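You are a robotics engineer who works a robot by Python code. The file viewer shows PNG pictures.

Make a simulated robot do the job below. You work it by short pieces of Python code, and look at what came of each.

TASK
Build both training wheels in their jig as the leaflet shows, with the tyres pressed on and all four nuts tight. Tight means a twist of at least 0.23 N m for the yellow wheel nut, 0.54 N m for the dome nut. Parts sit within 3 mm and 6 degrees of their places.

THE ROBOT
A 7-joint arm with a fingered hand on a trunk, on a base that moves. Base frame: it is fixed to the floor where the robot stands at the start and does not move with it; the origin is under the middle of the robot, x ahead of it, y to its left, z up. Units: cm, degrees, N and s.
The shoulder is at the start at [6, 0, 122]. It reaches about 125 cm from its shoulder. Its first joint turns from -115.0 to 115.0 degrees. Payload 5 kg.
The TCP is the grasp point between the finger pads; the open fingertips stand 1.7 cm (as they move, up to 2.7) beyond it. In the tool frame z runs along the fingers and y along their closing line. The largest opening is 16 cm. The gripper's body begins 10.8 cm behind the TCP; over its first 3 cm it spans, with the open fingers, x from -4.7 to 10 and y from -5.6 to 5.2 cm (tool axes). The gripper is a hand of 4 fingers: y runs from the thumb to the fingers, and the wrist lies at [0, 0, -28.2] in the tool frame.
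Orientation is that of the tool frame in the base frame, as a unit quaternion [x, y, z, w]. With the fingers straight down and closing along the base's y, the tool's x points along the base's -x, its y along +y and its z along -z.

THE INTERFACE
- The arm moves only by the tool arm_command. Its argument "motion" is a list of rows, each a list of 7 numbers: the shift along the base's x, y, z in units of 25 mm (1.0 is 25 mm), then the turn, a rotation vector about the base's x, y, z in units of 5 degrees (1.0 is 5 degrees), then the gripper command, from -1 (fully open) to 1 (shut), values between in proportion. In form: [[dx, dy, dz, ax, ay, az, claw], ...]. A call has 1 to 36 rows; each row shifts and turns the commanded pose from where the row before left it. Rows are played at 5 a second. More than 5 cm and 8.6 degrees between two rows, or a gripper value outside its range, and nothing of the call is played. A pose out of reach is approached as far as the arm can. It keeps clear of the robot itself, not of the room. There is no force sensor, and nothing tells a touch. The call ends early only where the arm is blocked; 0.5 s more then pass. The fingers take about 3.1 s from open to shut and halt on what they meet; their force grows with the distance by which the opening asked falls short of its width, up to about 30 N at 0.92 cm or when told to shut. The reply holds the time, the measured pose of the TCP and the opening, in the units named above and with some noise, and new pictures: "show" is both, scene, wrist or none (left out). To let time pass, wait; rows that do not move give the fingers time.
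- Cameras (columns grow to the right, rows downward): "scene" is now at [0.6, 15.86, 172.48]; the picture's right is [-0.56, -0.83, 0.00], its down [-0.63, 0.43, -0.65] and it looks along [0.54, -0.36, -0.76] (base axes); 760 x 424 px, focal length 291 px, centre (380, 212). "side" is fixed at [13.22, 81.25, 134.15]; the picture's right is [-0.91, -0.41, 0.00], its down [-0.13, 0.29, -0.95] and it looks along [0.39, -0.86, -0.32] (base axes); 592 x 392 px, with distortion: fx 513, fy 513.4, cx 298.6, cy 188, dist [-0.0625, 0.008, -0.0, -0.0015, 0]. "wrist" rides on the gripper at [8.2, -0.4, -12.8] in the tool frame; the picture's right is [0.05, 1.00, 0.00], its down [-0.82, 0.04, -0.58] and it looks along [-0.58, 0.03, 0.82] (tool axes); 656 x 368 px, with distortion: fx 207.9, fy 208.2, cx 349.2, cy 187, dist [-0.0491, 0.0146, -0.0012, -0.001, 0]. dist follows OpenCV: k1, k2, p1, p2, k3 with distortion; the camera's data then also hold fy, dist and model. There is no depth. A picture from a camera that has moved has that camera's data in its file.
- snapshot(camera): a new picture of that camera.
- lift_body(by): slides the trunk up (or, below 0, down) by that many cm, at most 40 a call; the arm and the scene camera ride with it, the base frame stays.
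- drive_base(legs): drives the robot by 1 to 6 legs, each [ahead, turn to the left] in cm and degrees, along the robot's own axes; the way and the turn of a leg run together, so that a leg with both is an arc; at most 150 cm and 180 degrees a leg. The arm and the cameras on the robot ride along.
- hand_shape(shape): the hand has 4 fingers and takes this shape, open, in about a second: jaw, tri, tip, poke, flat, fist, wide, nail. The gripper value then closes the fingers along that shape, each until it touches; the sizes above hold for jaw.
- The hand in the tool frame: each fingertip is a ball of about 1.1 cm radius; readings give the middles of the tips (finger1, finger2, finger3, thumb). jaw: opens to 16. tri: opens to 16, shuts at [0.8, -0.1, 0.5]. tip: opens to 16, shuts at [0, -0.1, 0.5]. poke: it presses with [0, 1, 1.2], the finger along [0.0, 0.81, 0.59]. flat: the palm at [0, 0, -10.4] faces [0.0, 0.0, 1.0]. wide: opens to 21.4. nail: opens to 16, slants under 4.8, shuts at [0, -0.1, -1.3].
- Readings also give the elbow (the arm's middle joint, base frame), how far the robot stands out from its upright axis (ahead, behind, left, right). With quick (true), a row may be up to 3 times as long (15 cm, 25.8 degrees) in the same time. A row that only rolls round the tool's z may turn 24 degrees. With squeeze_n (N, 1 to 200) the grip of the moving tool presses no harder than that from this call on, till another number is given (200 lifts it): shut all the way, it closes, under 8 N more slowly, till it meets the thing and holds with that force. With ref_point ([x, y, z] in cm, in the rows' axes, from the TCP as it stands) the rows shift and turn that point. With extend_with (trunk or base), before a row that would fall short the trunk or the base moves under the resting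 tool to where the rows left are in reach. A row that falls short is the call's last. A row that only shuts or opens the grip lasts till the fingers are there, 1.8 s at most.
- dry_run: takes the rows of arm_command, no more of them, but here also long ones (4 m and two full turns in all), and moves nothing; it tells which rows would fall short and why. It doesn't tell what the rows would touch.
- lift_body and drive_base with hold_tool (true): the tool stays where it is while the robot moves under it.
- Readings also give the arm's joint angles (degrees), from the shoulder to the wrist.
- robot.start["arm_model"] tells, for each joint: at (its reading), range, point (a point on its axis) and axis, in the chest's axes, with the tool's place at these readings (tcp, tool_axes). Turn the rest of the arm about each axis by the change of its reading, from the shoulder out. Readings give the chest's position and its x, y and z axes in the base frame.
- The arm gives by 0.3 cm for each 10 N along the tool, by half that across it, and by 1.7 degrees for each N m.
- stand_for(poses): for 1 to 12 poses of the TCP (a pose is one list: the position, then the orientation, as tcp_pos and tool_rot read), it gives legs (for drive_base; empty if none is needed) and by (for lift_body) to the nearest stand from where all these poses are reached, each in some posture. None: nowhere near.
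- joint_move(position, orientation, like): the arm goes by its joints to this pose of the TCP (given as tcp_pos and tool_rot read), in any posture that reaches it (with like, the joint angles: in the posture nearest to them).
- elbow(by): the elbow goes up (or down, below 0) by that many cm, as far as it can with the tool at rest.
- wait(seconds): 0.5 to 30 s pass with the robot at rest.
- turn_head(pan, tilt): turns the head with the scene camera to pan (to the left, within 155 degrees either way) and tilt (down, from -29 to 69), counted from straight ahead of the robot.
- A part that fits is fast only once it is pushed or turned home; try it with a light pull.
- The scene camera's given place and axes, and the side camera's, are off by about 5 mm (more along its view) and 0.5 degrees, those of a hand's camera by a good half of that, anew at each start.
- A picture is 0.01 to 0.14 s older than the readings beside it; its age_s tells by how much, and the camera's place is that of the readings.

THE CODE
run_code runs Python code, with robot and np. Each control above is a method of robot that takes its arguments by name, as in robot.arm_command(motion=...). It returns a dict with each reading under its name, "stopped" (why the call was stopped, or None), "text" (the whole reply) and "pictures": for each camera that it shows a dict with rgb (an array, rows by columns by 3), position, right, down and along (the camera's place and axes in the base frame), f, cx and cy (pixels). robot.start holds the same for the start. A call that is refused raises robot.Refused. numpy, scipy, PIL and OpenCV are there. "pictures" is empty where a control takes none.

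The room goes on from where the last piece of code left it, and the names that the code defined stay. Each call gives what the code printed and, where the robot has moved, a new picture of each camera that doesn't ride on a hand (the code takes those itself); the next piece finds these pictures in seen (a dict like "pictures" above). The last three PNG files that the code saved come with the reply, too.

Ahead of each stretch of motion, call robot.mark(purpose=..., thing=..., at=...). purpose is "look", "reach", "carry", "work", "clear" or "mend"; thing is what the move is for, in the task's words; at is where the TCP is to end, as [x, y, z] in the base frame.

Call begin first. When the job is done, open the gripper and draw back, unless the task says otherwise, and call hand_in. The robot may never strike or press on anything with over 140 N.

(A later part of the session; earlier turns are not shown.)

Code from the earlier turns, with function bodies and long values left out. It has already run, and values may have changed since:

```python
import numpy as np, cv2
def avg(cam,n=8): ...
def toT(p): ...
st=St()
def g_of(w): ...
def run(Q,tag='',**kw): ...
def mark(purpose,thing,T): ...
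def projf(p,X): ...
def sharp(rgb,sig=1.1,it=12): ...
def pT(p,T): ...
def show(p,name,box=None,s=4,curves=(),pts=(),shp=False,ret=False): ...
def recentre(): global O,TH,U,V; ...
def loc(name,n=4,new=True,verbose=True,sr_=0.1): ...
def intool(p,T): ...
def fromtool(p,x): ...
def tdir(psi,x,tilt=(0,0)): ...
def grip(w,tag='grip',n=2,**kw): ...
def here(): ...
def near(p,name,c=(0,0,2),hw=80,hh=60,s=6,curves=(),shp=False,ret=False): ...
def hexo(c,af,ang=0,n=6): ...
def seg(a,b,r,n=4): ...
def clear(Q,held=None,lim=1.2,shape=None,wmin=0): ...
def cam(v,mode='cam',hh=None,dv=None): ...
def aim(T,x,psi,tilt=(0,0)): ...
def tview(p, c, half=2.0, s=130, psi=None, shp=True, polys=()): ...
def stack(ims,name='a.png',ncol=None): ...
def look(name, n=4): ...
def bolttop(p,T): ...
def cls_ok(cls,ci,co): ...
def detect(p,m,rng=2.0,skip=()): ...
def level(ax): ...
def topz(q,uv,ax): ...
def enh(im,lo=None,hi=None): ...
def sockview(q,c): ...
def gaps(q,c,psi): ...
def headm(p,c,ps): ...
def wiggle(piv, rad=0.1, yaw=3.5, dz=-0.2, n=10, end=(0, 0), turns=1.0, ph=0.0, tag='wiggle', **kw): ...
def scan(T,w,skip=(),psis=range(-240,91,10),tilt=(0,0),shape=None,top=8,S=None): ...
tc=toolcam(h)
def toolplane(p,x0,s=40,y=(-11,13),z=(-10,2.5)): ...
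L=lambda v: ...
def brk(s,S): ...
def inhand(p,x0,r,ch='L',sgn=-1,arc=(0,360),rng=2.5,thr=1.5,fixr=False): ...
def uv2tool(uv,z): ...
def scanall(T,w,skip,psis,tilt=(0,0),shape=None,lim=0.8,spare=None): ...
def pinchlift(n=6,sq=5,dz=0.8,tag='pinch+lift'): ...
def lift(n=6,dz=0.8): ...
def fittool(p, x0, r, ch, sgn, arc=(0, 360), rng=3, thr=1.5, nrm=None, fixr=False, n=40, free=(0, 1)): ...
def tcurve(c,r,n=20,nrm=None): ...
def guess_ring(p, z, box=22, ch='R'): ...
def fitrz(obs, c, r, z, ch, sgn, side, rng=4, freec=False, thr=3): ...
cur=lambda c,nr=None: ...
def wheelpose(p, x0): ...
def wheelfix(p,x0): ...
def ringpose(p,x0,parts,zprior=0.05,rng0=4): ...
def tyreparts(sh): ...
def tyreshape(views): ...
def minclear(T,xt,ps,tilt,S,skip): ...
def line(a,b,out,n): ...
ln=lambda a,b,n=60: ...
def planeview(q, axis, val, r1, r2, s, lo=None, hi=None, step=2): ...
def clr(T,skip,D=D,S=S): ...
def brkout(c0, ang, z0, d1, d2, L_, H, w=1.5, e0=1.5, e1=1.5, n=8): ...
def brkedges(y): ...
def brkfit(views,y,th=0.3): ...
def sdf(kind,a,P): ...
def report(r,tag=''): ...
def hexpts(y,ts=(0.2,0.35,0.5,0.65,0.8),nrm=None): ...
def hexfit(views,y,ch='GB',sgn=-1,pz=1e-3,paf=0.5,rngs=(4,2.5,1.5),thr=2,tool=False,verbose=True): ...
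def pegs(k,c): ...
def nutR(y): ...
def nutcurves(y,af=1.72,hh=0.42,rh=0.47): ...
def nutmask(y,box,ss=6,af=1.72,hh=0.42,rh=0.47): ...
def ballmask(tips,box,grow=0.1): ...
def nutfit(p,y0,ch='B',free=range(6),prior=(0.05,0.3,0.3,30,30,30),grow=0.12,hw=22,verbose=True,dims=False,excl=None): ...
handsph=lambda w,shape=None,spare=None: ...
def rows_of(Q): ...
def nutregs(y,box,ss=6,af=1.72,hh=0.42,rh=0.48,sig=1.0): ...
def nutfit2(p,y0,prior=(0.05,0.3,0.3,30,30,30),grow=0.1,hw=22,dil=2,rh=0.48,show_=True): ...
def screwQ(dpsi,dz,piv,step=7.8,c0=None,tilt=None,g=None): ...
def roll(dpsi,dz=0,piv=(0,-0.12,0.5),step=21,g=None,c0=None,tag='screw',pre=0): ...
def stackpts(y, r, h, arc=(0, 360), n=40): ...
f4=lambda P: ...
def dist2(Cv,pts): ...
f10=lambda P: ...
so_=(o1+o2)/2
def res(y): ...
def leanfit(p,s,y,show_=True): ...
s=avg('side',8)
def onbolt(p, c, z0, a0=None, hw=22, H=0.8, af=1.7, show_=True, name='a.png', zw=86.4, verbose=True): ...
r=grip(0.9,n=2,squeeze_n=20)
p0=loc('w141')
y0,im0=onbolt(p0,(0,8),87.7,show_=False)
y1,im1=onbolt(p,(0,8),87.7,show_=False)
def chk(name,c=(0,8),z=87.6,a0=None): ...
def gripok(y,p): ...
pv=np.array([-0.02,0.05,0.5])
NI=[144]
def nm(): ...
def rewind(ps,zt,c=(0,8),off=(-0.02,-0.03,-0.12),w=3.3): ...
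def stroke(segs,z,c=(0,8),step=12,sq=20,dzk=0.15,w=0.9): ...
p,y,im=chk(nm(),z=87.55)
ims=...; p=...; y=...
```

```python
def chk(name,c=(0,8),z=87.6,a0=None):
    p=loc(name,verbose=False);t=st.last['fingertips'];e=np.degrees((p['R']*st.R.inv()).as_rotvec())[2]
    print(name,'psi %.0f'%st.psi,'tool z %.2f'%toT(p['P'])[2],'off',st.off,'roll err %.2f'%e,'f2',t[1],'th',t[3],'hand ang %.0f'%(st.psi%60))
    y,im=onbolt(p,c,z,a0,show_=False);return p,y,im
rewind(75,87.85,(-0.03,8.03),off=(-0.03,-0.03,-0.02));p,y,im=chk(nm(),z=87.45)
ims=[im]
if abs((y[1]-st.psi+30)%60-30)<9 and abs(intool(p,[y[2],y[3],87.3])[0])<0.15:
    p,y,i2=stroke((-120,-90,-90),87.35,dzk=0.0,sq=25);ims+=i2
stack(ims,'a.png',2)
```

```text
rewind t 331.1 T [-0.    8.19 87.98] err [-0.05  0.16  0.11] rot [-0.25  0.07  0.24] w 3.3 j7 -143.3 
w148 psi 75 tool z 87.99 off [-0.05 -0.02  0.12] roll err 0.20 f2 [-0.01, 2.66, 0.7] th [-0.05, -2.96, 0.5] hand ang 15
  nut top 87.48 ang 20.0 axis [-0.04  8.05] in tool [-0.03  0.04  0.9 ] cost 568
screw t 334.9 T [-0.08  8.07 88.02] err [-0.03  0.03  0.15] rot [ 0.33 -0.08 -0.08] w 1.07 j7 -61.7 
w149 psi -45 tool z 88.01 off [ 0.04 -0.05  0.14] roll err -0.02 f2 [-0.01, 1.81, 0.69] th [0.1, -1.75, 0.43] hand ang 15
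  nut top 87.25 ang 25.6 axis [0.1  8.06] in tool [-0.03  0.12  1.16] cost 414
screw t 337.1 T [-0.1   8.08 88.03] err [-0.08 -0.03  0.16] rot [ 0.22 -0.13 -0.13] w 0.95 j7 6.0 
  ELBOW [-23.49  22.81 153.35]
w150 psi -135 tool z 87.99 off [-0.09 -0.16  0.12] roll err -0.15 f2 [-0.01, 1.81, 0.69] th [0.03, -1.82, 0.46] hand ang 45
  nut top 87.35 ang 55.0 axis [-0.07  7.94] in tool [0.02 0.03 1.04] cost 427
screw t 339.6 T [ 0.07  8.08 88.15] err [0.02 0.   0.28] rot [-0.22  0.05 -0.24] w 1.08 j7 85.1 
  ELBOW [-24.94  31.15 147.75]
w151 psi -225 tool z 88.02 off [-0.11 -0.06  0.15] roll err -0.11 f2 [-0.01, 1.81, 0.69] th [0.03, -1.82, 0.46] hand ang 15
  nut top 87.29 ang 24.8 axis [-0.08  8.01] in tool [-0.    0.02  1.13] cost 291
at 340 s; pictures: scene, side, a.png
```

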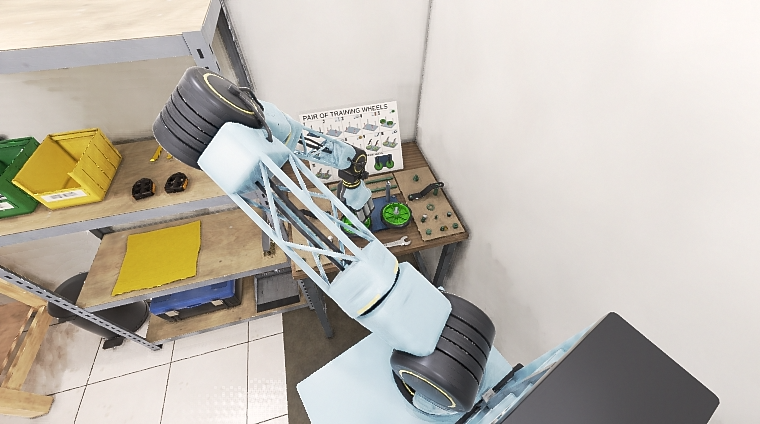

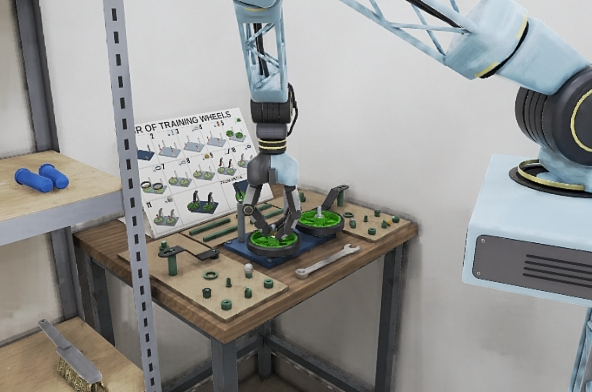

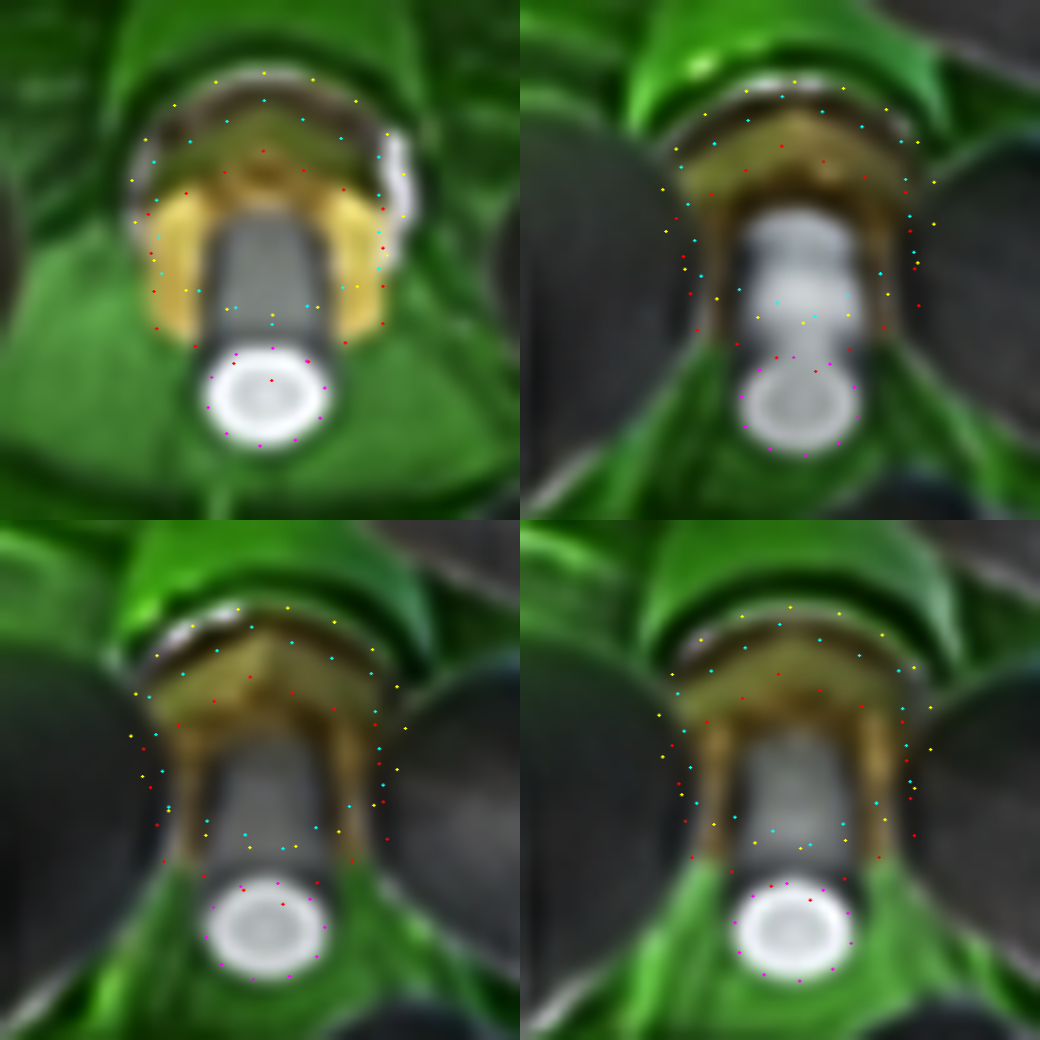

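```python
rewind(77,87.83,(-0.03,8.03),off=(-0.05,-0.03,0.12));p,y,im=chk(nm(),z=87.35)
ims=[im]
if abs((y[1]-st.psi+30)%60-30)<12 and abs(intool(p,[y[2],y[3],87.3])[0])<0.15:
    p,y,i2=stroke((-60,),87.3,dzk=0.0,sq=30,w=0.5,step=9);ims+=i2
stack(ims,'a.png',2)
```

```text
rewind t 344.5 T [ 0.01  7.94 87.59] err [-0.06 -0.09 -0.12] rot [0.07 0.25 0.08] w 3.3 j7 -146.8 
w152 psi 77 tool z 87.75 off [-0.06 -0.15  0.04] roll err 0.19 f2 [-0.02, 2.67, 0.67] th [0.01, -2.93, 0.43] hand ang 17
  nut top 87.37 ang 22.2 axis [-0.04  8.03] in tool [-0.13  0.07  0.78] cost 716
screw t 347.6 T [ 0.    7.95 88.39] err [-0.01 -0.06  0.68] rot [0.04 0.25 0.03] w 0.85 j7 -104.5 
  settled after 2
w153 psi 17 tool z 88.39 off [ 0.13 -0.04  0.68] roll err 0.09 f2 [0.02, 1.73, 0.52] th [0.04, -1.53, 0.44] hand ang 17
  nut top 87.28 ang 27.2 axis [0.02 8.04] in tool [0.1  0.1  1.51] cost 258
at 348 s; pictures: scene, side, a.png
```

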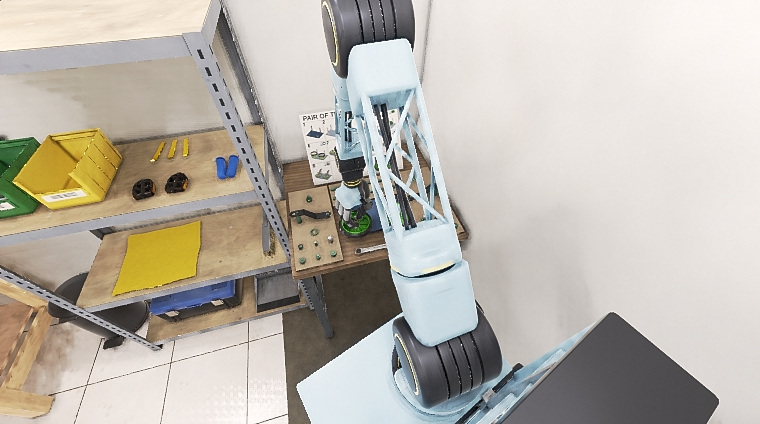

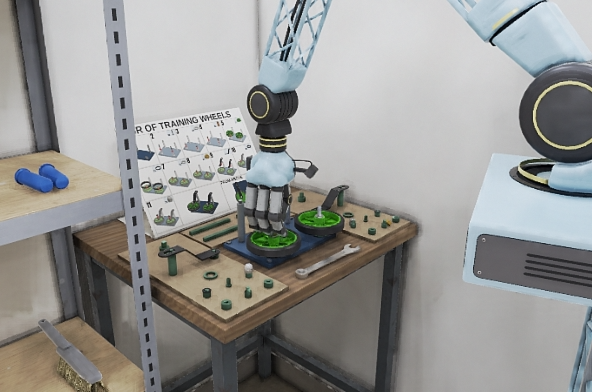

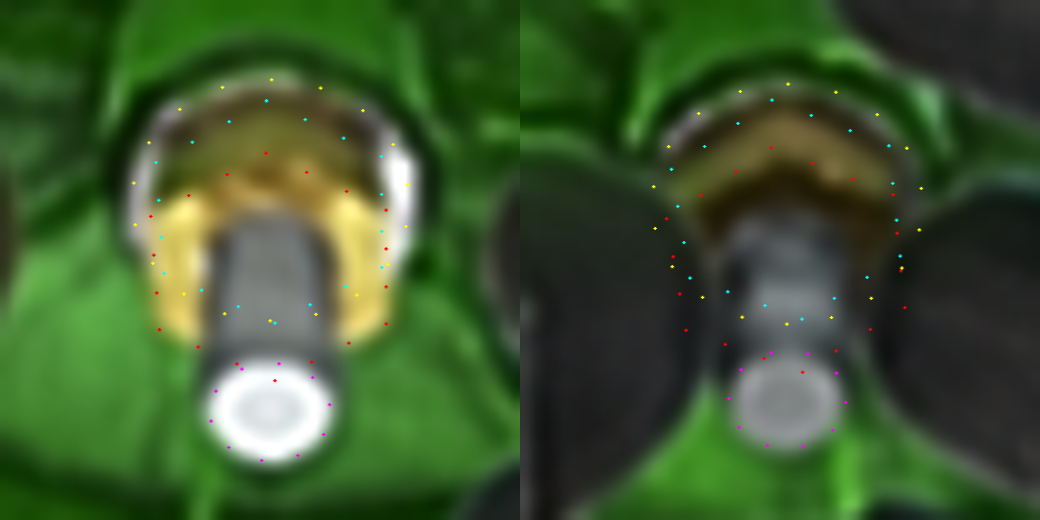

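```python
s139=s
r=grip(3.6,n=2);p,y,im=chk(nm(),z=87.35);s=avg('side',16)
def vprof(q,c=(0,8),half=0.15):
    # resample the picture on the vertical plane through the axis that faces the camera's azimuth
    C=toT(q['position']);d=np.array([C[0]-c[0],C[1]-c[1],0]);d/=np.linalg.norm(d);t=np.cross([0,0,1],d)
    zz=np.arange(90.2,85.0,-0.01);tt=np.arange(-1.5,1.5,0.01);P=np.array([c[0],c[1],0])+tt[None,:,None]*t+zz[:,None,None]*np.array([0,0,1.]);off=so_ if q['rgb'].shape[0]==392 else 0
    uv=(pT(q,P.reshape(-1,3))+off).reshape(len(zz),len(tt),2).astype(np.float32)
    im=np.ascontiguousarray(np.clip(cv2.remap(sharp(q['rgb']).astype(np.float32),uv[...,0],uv[...,1],cv2.INTER_CUBIC),0,255).astype(np.uint8))
    for z in np.arange(85.5,90,0.5): cv2.line(im,(0,int((90.2-z)*100)),(14,int((90.2-z)*100)),(255,0,0),1);cv2.putText(im,'%.1f'%z,(16,int((90.2-z)*100)+4),0,.35,(255,255,0),1)
    return im
stack([vprof(L(n)) for n in('w136','w140','w148','w152','w%d'%NI[0])]+[vprof(s139),vprof(s),vprof(s,(0,-8))],'a.png',5)
```

```text
grip t 349.0 T [-0.04  8.06 87.69] err [-0.06  0.05 -0.02] rot [0.04 0.25 0.03] w 3.65 j7 -104.6 
  tips [0.01, 2.85, 0.48] [-0.03, -3.04, 0.34]
w154 psi 17 tool z 87.78 off [ 0.08 -0.1   0.07] roll err 0.09 f2 [0.01, 2.85, 0.48] th [-0.03, -3.04, 0.34] hand ang 17
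  nut top 87.26 ang 20.3 axis [0.03 8.05] in tool [0.02 0.15 0.92] cost 412
at 349 s; pictures: scene, side, a.png
```

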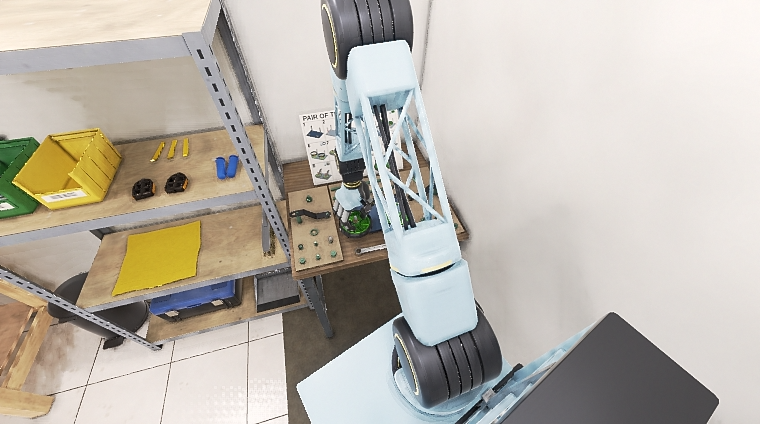

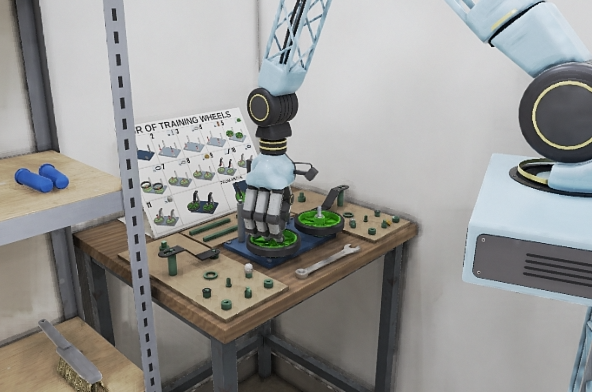

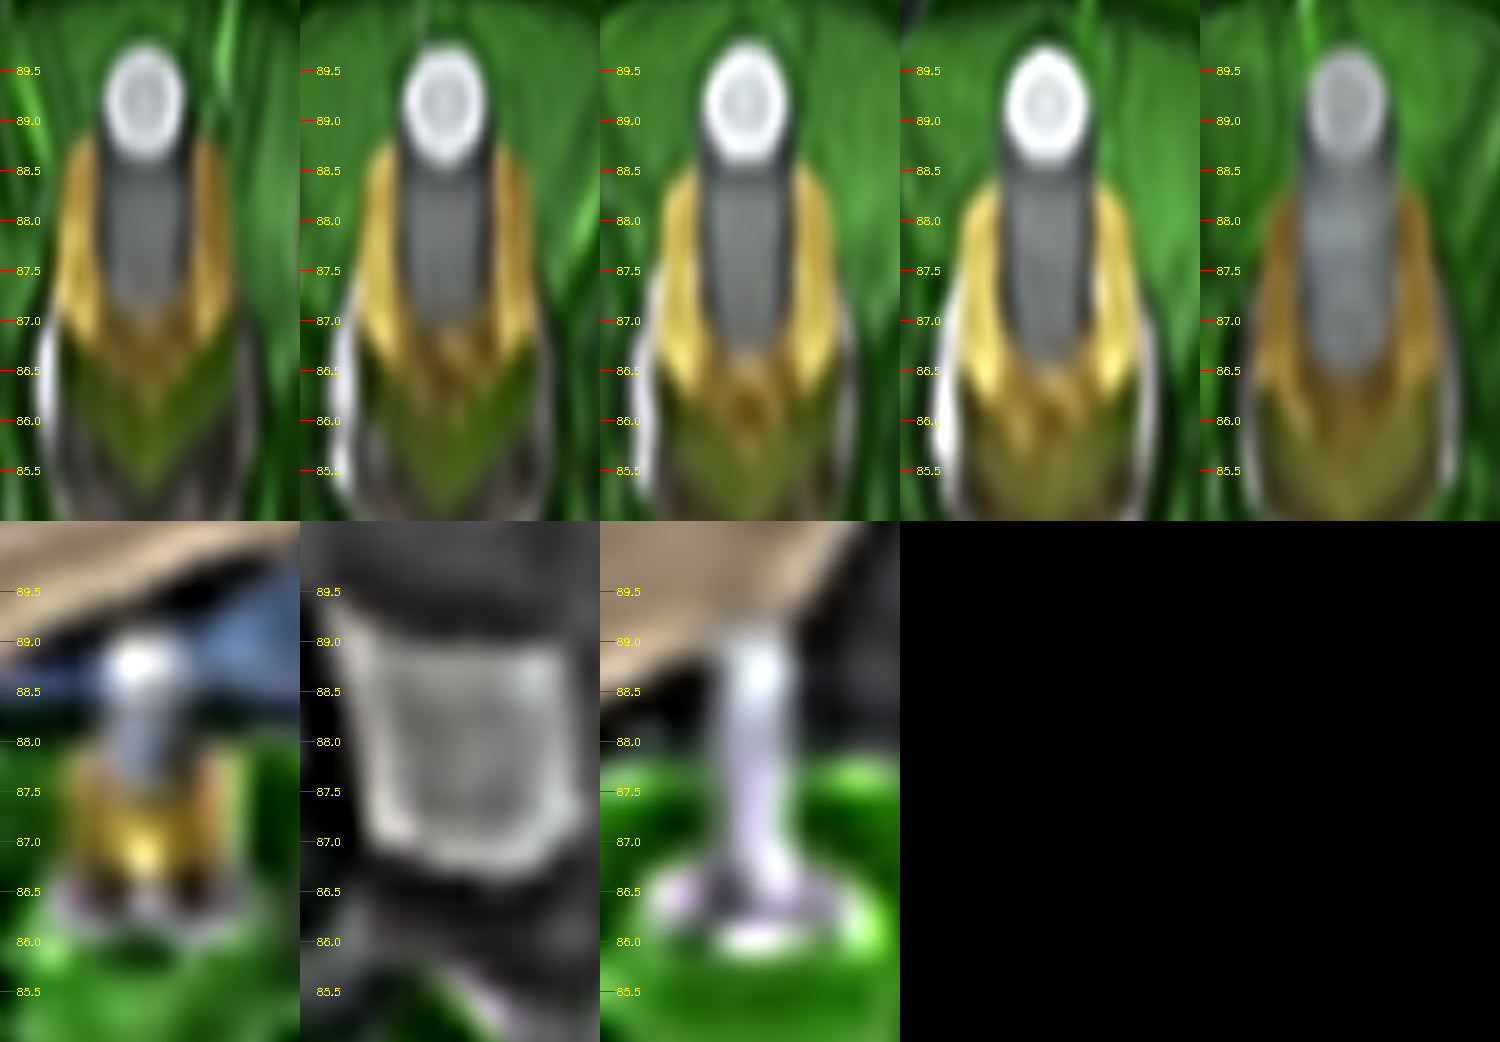

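```python
tl=(-2.5,0);tg=aim([0.02,8.04,87.62-0.5],pv,st.psi,tl);tg[2]-=0.05
run(np.array([np.r_[tg,st.psi,tl,st.g]]),'seat')
r=grip(1.0,n=2,squeeze_n=20);p,y,im0=chk(nm(),z=87.25,a0=st.psi+3)
run(screwQ(-30,0,pv,step=6),'screw');p,y,im1=chk(nm(),z=87.25)
stack([im0,im1],'a.png')
```

```text
seat t 349.7 T [ 0.08  8.15 87.7 ] err [0.14 0.09 0.2 ] rot [0.01 0.04 0.03] w 3.65 j7 -106.9 
grip t 351.6 T [ 0.03  7.85 88.13] err [ 0.08 -0.21  0.63] rot [-0.03 -0.22  0.02] w 1.34 j7 -106.9 
  tips [0.05, 1.98, 0.73] [0.05, -1.24, 0.15]
w155 psi 17 tool z 88.17 off [ 0.18 -0.26  0.68] roll err 0.10 f2 [0.05, 1.98, 0.73] th [0.05, -1.24, 0.15] hand ang 17
  nut top 87.29 ang 29.8 axis [-0.   8.1] in tool [0.04 0.26 1.29] cost 201
screw t 353.3 T [-0.03  8.03 88.05] err [ 0.06 -0.04  0.55] rot [ 0.01 -0.13  0.16] w 1.33 j7 -87.1 
w156 psi -13 tool z 88.19 off [ 0.13 -0.21  0.7 ] roll err 0.18 f2 [0.05, 1.98, 0.73] th [0.0, -1.57, 0.25] hand ang 47
  nut top 87.26 ang 13.5 axis [0.05 8.18] in tool [0.07 0.25 1.35] cost 428
at 354 s; pictures: scene, side, a.png
```

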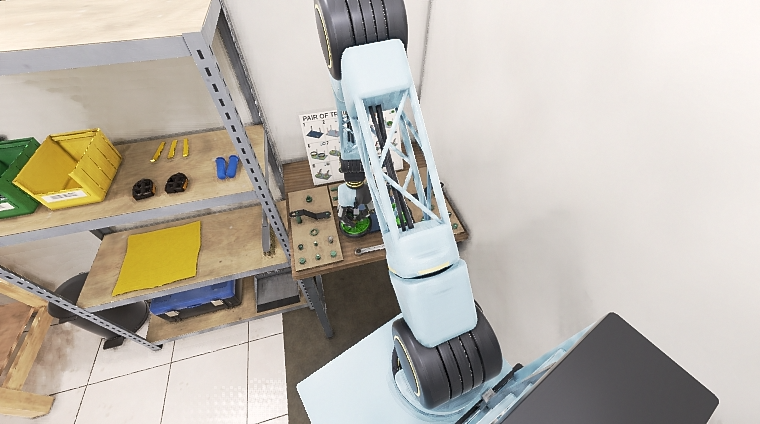

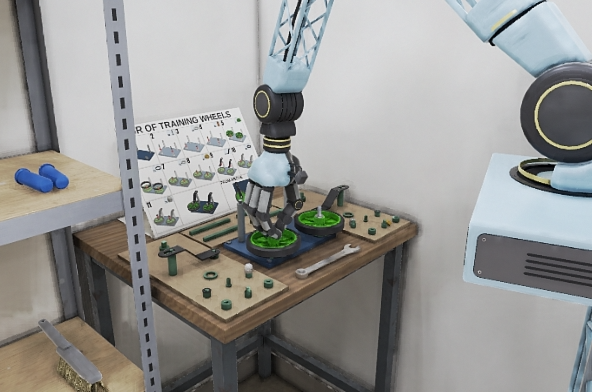

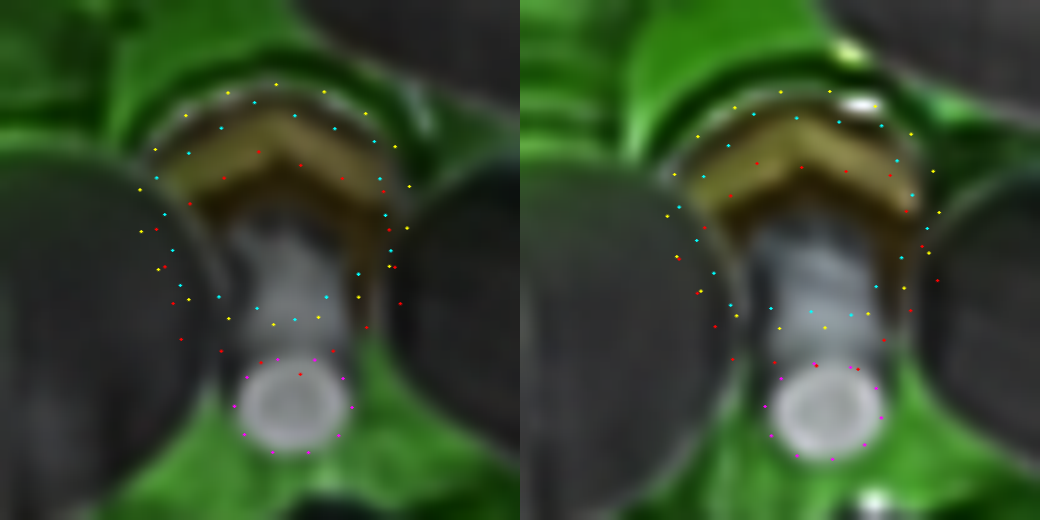

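```python
def nutang(p,z=87.27):
    # angle of the nut's near corner in the tool frame, from the V of its lower edge (0 = corner toward the camera)
    I=np.asarray(p['rgb'],np.float32);J=(I[...,0]-I[...,2])/(I.mean(2)+25)*100
    f=fittool(p,intool(p,[0,np.sign(toT(p['P'])[1])*8,89.15]),0.4,'L',1,rng=4,fixr=True) 
    return f
def cornerview(p,c=(0,8),z=86.45,y=None):
    x=intool(p,[c[0],c[1],z]) if y is None else intool(p,[y[2],y[3],z]);g=np.arange(-1.5,1.5,1/110);G=np.stack(np.meshgrid(-g,g,indexing='ij'),-1)
    P=np.concatenate([G+x[:2],np.full(G.shape[:2]+(1,),x[2])],-1);uv=projf(tc,P.reshape(-1,3)).reshape(len(g),len(g),2).astype(np.float32)
    im=np.ascontiguousarray(enh(cv2.remap(sharp(p['rgb']).astype(np.float32),uv[...,0],uv[...,1],cv2.INTER_CUBIC),0,150))
    for a in range(-30,31,10):
        q=lambda r:(int(165+110*r*np.sin(np.radians(a))),int(165-110*r*np.cos(np.radians(a))));cv2.line(im,q(1.15),q(1.45 if a==0 else 1.3),(255,0,0),1,cv2.LINE_AA)
    return im
grip(3.2,n=1)
tg=aim([0.02,8.04,87.5],pv,st.psi,(0,0));tg[:2]=here()[:2]+[0,-0.02];tg[2]=88.0
run(np.array([np.r_[tg,st.psi,0,0,st.g]]),'seat')
r=grip(0.9,n=2,squeeze_n=25);p,y,im0=chk(nm(),z=87.25,a0=st.psi+3);ims=[cornerview(p,y=y)]
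if st.off[2]<0.3:
    run(roll(-45,0,pv,step=9),'screw');p,y,im1=chk(nm(),z=87.25,a0=st.psi+3);ims.append(cornerview(p,y=y))
stack(ims+[im0,im1],'a.png',2)
```

```text
grip t 354.5 T [-0.05  8.07 87.48] err [ 0.04 -0.01 -0.02] rot [ 0.23 -0.    0.16] w 3.23 j7 -87.4 
  tips [0.02, 2.58, 0.58] [0.01, -2.83, 0.39]
seat t 355.2 T [ 0.01  7.95 88.17] err [ 0.1  -0.1   0.17] rot [ 0.35 -0.1  -0.06] w 3.26 j7 -84.6 
grip t 356.9 T [-0.08  8.18 88.29] err [0.02 0.13 0.29] rot [ 0.23 -0.1   0.19] w 1.23 j7 -84.5 
  tips [0.07, 1.86, 0.59] [0.02, -1.66, 0.33]
  settled after 3
w157 psi -13 tool z 88.37 off [ 0.15 -0.13  0.37] roll err 0.14 f2 [0.07, 1.86, 0.59] th [0.02, -1.66, 0.33] hand ang 47
  nut top 87.27 ang 55.4 axis [0.02 8.03] in tool [0.06 0.09 1.5 ] cost 312
at 357 s; pictures: scene, side, a.png
```

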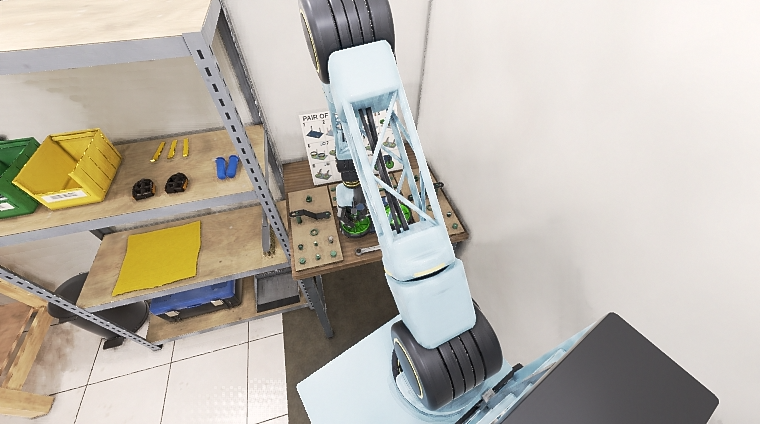

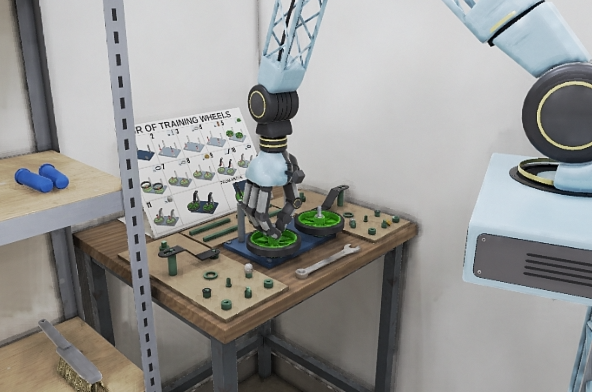

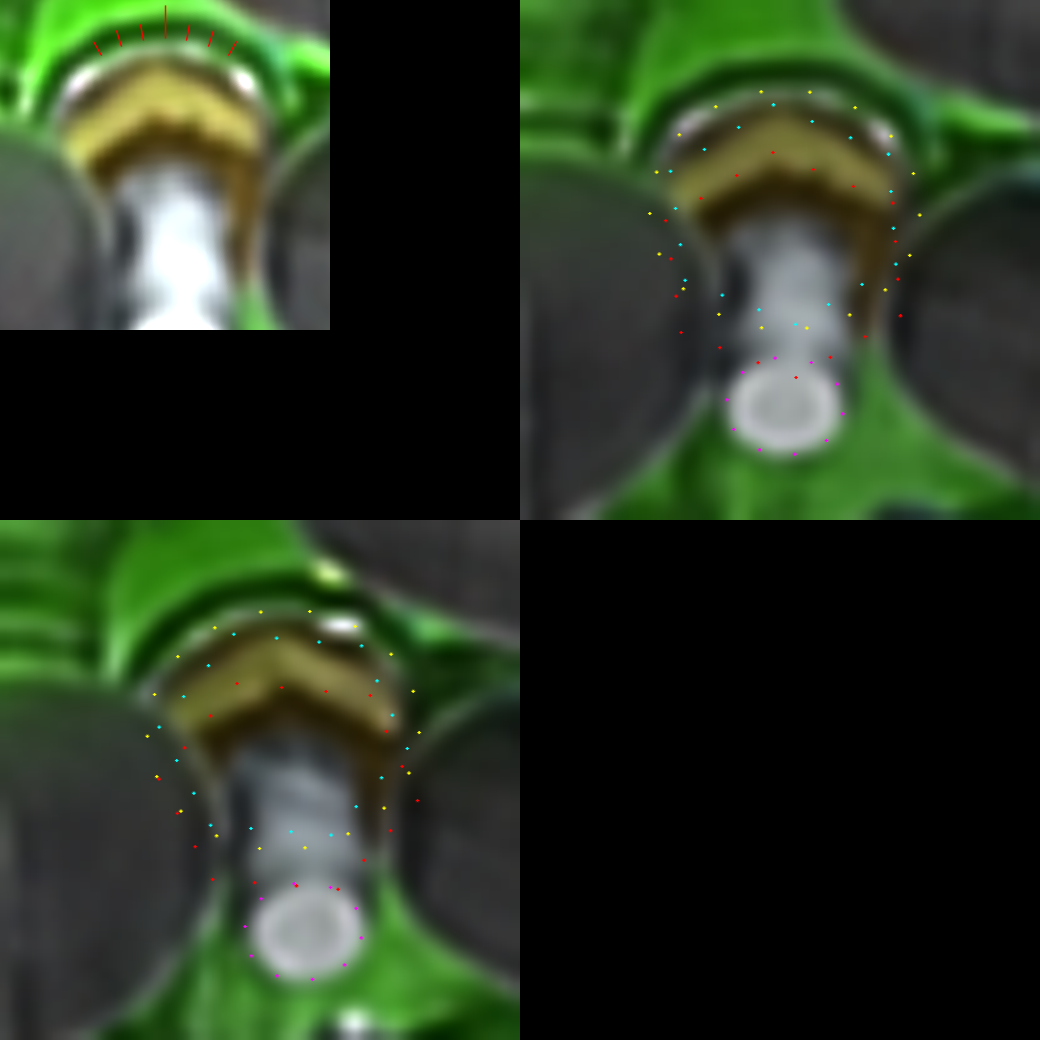

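```python
def tight(steps,c=(0,8),z=87.25,step=8,lim=0.45,e0=None):
    ims=[]
    for d in steps:
        run(roll(d,0,pv,step=step),'screw');n_=nm();p=loc(n_,verbose=False);t=st.last['fingertips'];e=np.degrees((p['R']*st.R.inv()).as_rotvec())[2]
        y,im=onbolt(p,c,z,st.psi+3,show_=False,verbose=False);x=intool(p,[y[2],y[3],z]);ims.append(cornerview(p,y=y,z=z-0.8))
        print('  ',n_,'psi %.0f tool z %.2f roll err %.2f'%(st.psi,toT(p['P'])[2],e),'f2',t[1],'th',t[3],'top %.2f ang-hand %.0f'%(y[0],(y[1]-st.psi+30)%60-30),'x',x[:2],'axis',y[2:])
        if e>lim or abs(x[0])>0.3 or abs((y[1]-st.psi+30)%60-30)>20: break
    return p,ims
p,ims=tight((-35,-35,-35,-35));stack(ims,'a.png')
```

```text
screw t 359.1 T [-0.09  7.98 88.34] err [ 0.02 -0.1   0.34] rot [ 0.05 -0.25 -0.07] w 1.17 j7 -60.8 
   w158 psi -48 tool z 88.38 roll err -0.01 f2 [0.07, 1.86, 0.59] th [0.05, -1.71, 0.37] top 87.23 ang-hand 9 x [0.07 0.06] axis [0.04 8.03]
screw t 360.6 T [-0.05  7.94 88.33] err [ 0.07 -0.17  0.33] rot [-0.12 -0.19  0.23] w 1.08 j7 -35.4 
   w159 psi -83 tool z 88.39 roll err 0.35 f2 [0.02, 1.83, 0.6] th [-0.03, -1.57, 0.32] top 87.21 ang-hand 27 x [0.18 0.08] axis [0.02 8.01]
at 361 s; pictures: scene, side, a.png
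```

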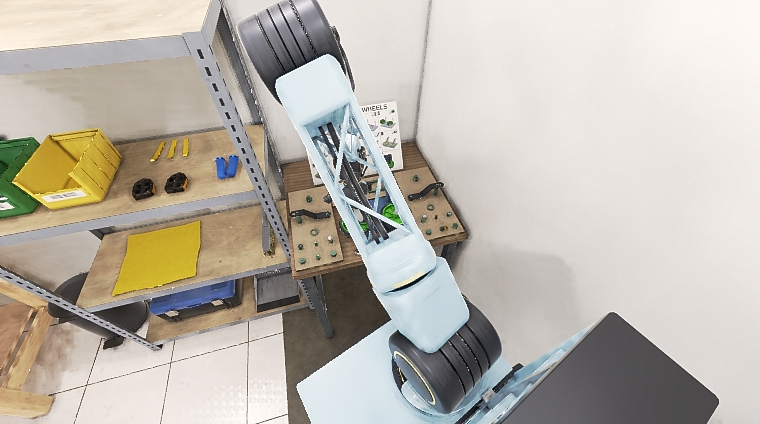

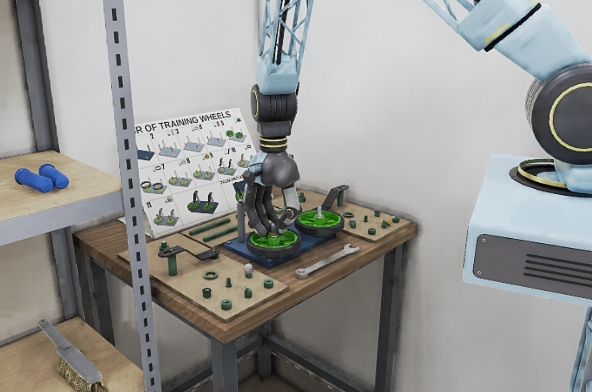

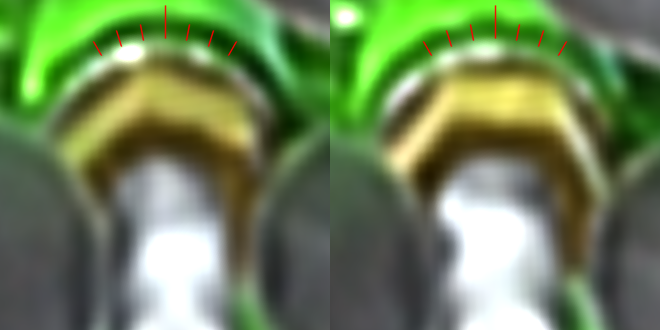

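```python
def rollerr():
    p=loc(nm(),n=6,verbose=False);return p,np.degrees((p['R']*st.R.inv()).as_rotvec())[2]
grip(3.2,n=1);p,e=rollerr();y,im=onbolt(p,(0,8),87.22,show_=False);print('roll err free %.2f'%e,'off',st.off)
ps=st.psi+((y[1]-4-st.psi)%60);print(ps)
c0=np.array([y[2],y[3],87.93-0.5])-[st.off[0],st.off[1],0.05]
run(roll(ps-st.psi,0,pv,step=15,c0=c0),'rewind');p,e=rollerr();y,im=onbolt(p,(0,8),87.22,show_=False);print('roll err free %.2f'%e,'tool',toT(p['P']),'off',st.off)
stack([cornerview(p,y=y),im],'a.png')
```

```text
grip t 361.6 T [ 0.01  8.   87.99] err [ 0.12 -0.11 -0.01] rot [-0.12 -0.19  0.23] w 3.15 j7 -35.4 
  tips [-0.02, 2.58, 0.69] [-0.02, -2.84, 0.41]
  nut top 87.25 ang 0.6 axis [-0.02  7.99] in tool [ 0.06 -0.02  1.21] cost 552
roll err free 0.06 off [ 0.12 -0.18  0.07]
-63.35470048111745
rewind t 362.7 T [-0.17  8.05 87.96] err [ 0.03 -0.12  0.08] rot [-0.09 -0.21  0.06] w 3.15 j7 -49.3 
  nut top 87.18 ang 59.6 axis [0.02 7.99] in tool [-0.06  0.09  1.26] cost 448
roll err free 0.04 tool [-0.09  8.   88.03] off [ 0.1  -0.16  0.15]
at 363 s; pictures: scene, side, a.png
```

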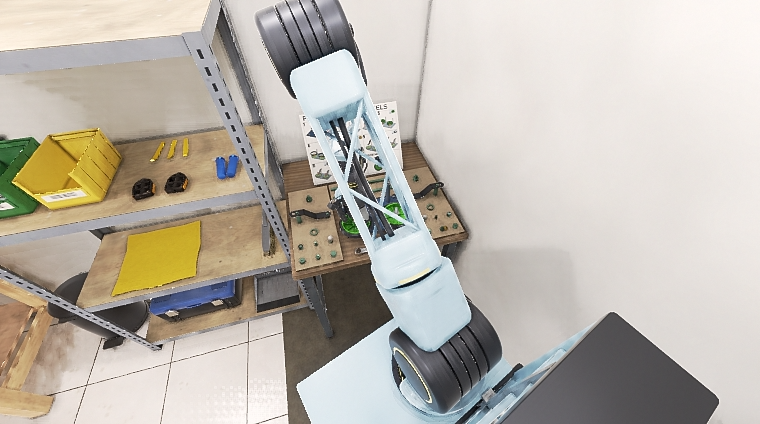

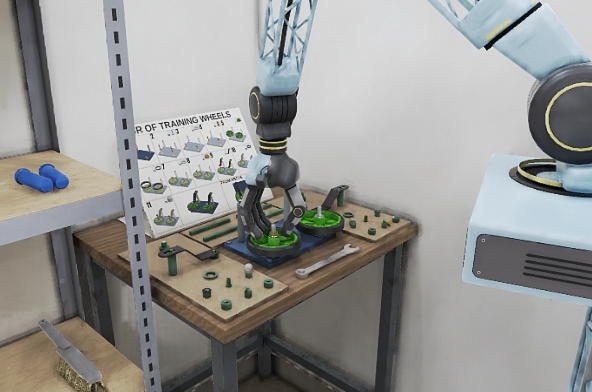

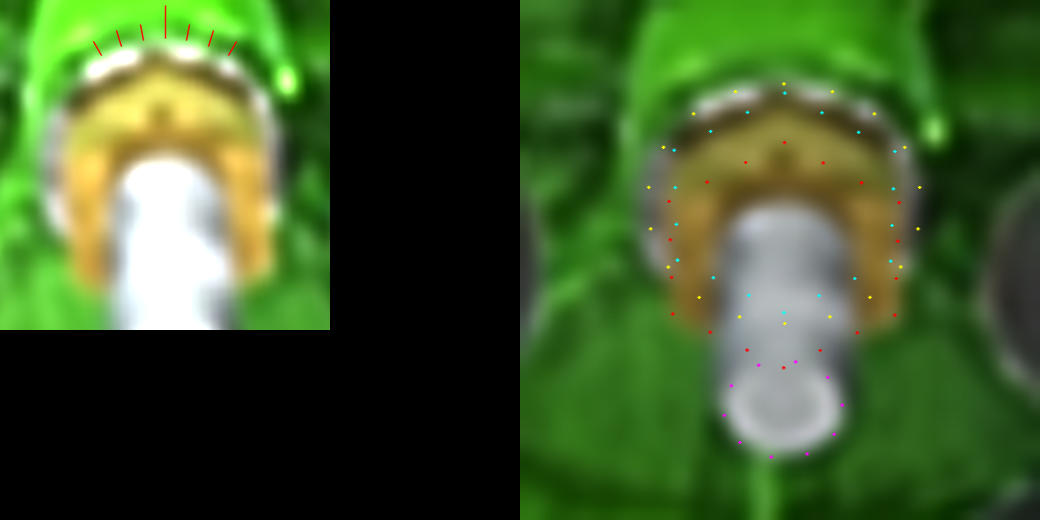

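```python
c=here()+[0,0,-0.1];run(np.array([np.r_[c,st.psi,0,0,st.g]]+[np.r_[c,st.psi,0,0,g_of(0.9)]]*2),'grip',squeeze_n=25)
p,e=rollerr();print('roll err %.2f'%e,'tool',toT(p['P']),'off',st.off,st.last['fingertips'])
p,ims=tight((-12,-12,-12),step=5,lim=0.85,z=87.21);stack(ims,'a.png')
```

```text
grip t 364.3 T [-0.23  8.15 88.36] err [-0.04 -0.01  0.58] rot [-0.19 -0.17  0.06] w 1.08 j7 -49.1 
roll err -0.07 tool [-0.14  8.03 88.28] off [ 0.05 -0.13  0.5 ] [[3.03, 1.1, 0.4], [0.04, 1.93, 0.72], [-2.98, 0.92, 0.43], [-0.03, -1.46, 0.25]]
screw t 365.6 T [-0.19  8.17 88.33] err [ 0.01 -0.01  0.55] rot [-0.05 -0.1  -0.02] w 1.12 j7 -40.8 
   w163 psi -75 tool z 88.34 roll err -0.03 f2 [0.02, 1.78, 0.64] th [0.01, -1.61, 0.3] top 87.20 ang-hand 11 x [-0.05  0.1 ] axis [0.06 8.01]
screw t 366.7 T [-0.21  8.17 88.34] err [-0.02 -0.01  0.56] rot [ 0.03 -0.16  0.35] w 1.11 j7 -32.0 
   w164 psi -87 tool z 88.33 roll err 0.44 f2 [-0.03, 1.92, 0.69] th [0.01, -1.61, 0.3] top 87.24 ang-hand 17 x [-0.03  0.11] axis [0.01 8.  ]
screw t 367.7 T [-0.18  8.2  88.35] err [0.01 0.01 0.57] rot [ 0.11 -0.4   0.23] w 1.11 j7 -24.2 
   w165 psi -99 tool z 88.35 roll err 0.29 f2 [-0.04, 2.03, 0.78] th [0.01, -1.61, 0.3] top 87.20 ang-hand 17 x [-0.05  0.09] axis [-0.02  7.98]
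at 368 s; pictures: scene, side, a.png
```

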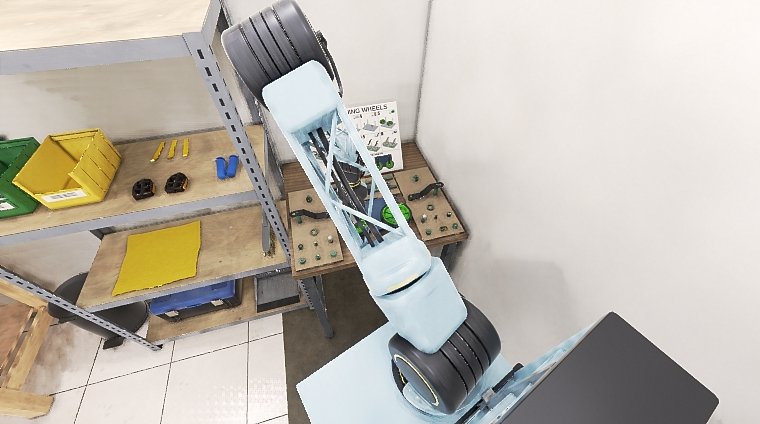

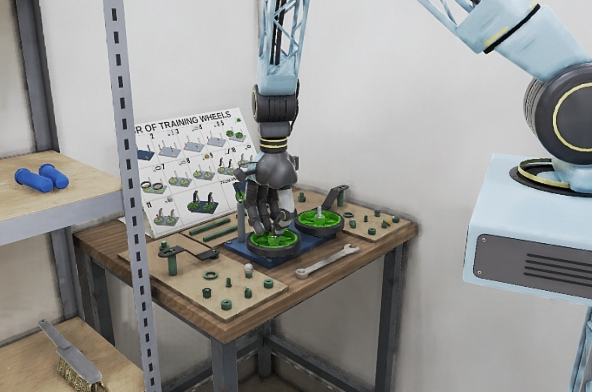

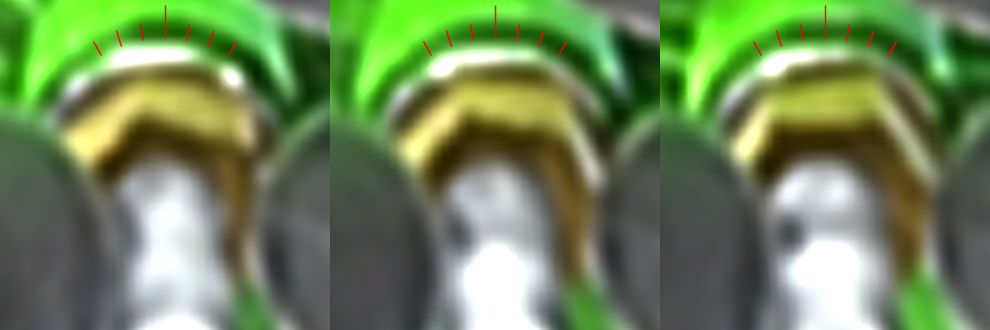

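```python
mark('clear','left yellow nut',here()+[0,0,5])
grip(3.2,n=1);p,e=rollerr();y,im=onbolt(p,(0,8),87.22,show_=False);print('roll err free %.2f'%e,'off',st.off);YL=y.copy()
N=np.array([-9.1,-25.5,81.85]);ims=[];vs=[]
for n in('w0','w2','w3','w4','w6','w47','w49','w52','w59','w60','w62','w105','w114','w117'):
    q=L(n);uv=pT(q,N)[0];d=np.linalg.norm(toT(q['position'])-N)
    if 10<uv[0]<645 and 10<uv[1]<358:
        print(n,toT(q['position']).round(1),uv.round());k=480/d;ims.append(show(q,'',(uv[0]-k,uv[1]-k,uv[0]+k,uv[1]+k),s=190/k,shp=True,ret=True));cv2.putText(ims[-1],n,(5,20),0,.6,(255,0,0),2)
stack(ims,'b.png',4)
```

```text
grip t 368.7 T [-0.14  8.06 87.75] err [ 0.05 -0.14 -0.03] rot [ 0.19 -0.31  0.13] w 3.2 j7 -24.4 
  tips [-0.05, 2.79, 0.51] [0.05, -2.9, 0.32]
  nut top 87.21 ang 55.4 axis [-0.02  7.96] in tool [0.03 0.08 1.03] cost 517
roll err free 0.17 off [ 0.07 -0.25  0.06]
w0 [-23.6 -27.1 121.2] [328. 129.]
w2 [ -3.5 -14.5 109. ] [250.  85.]
w3 [  3.5 -16.9 103.7] [228. 132.]
w4 [  2.9 -16.4  99. ] [212. 155.]
w6 [  3.  -16.3 102.4] [229. 141.]
w47 [  9.4 -24.   94.5] [452. 244.]
w49 [  9.7 -24.1  98.2] [438. 219.]
w52 [  9.4 -24.1  98. ] [438. 219.]
w59 [  4.5 -21.5  99.7] [333. 198.]
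w60 [  4.4 -21.2  96.6] [333. 217.]
w62 [  4.4 -21.2 100.9] [335. 192.]
at 369 s; pictures: scene, side, b.png
```

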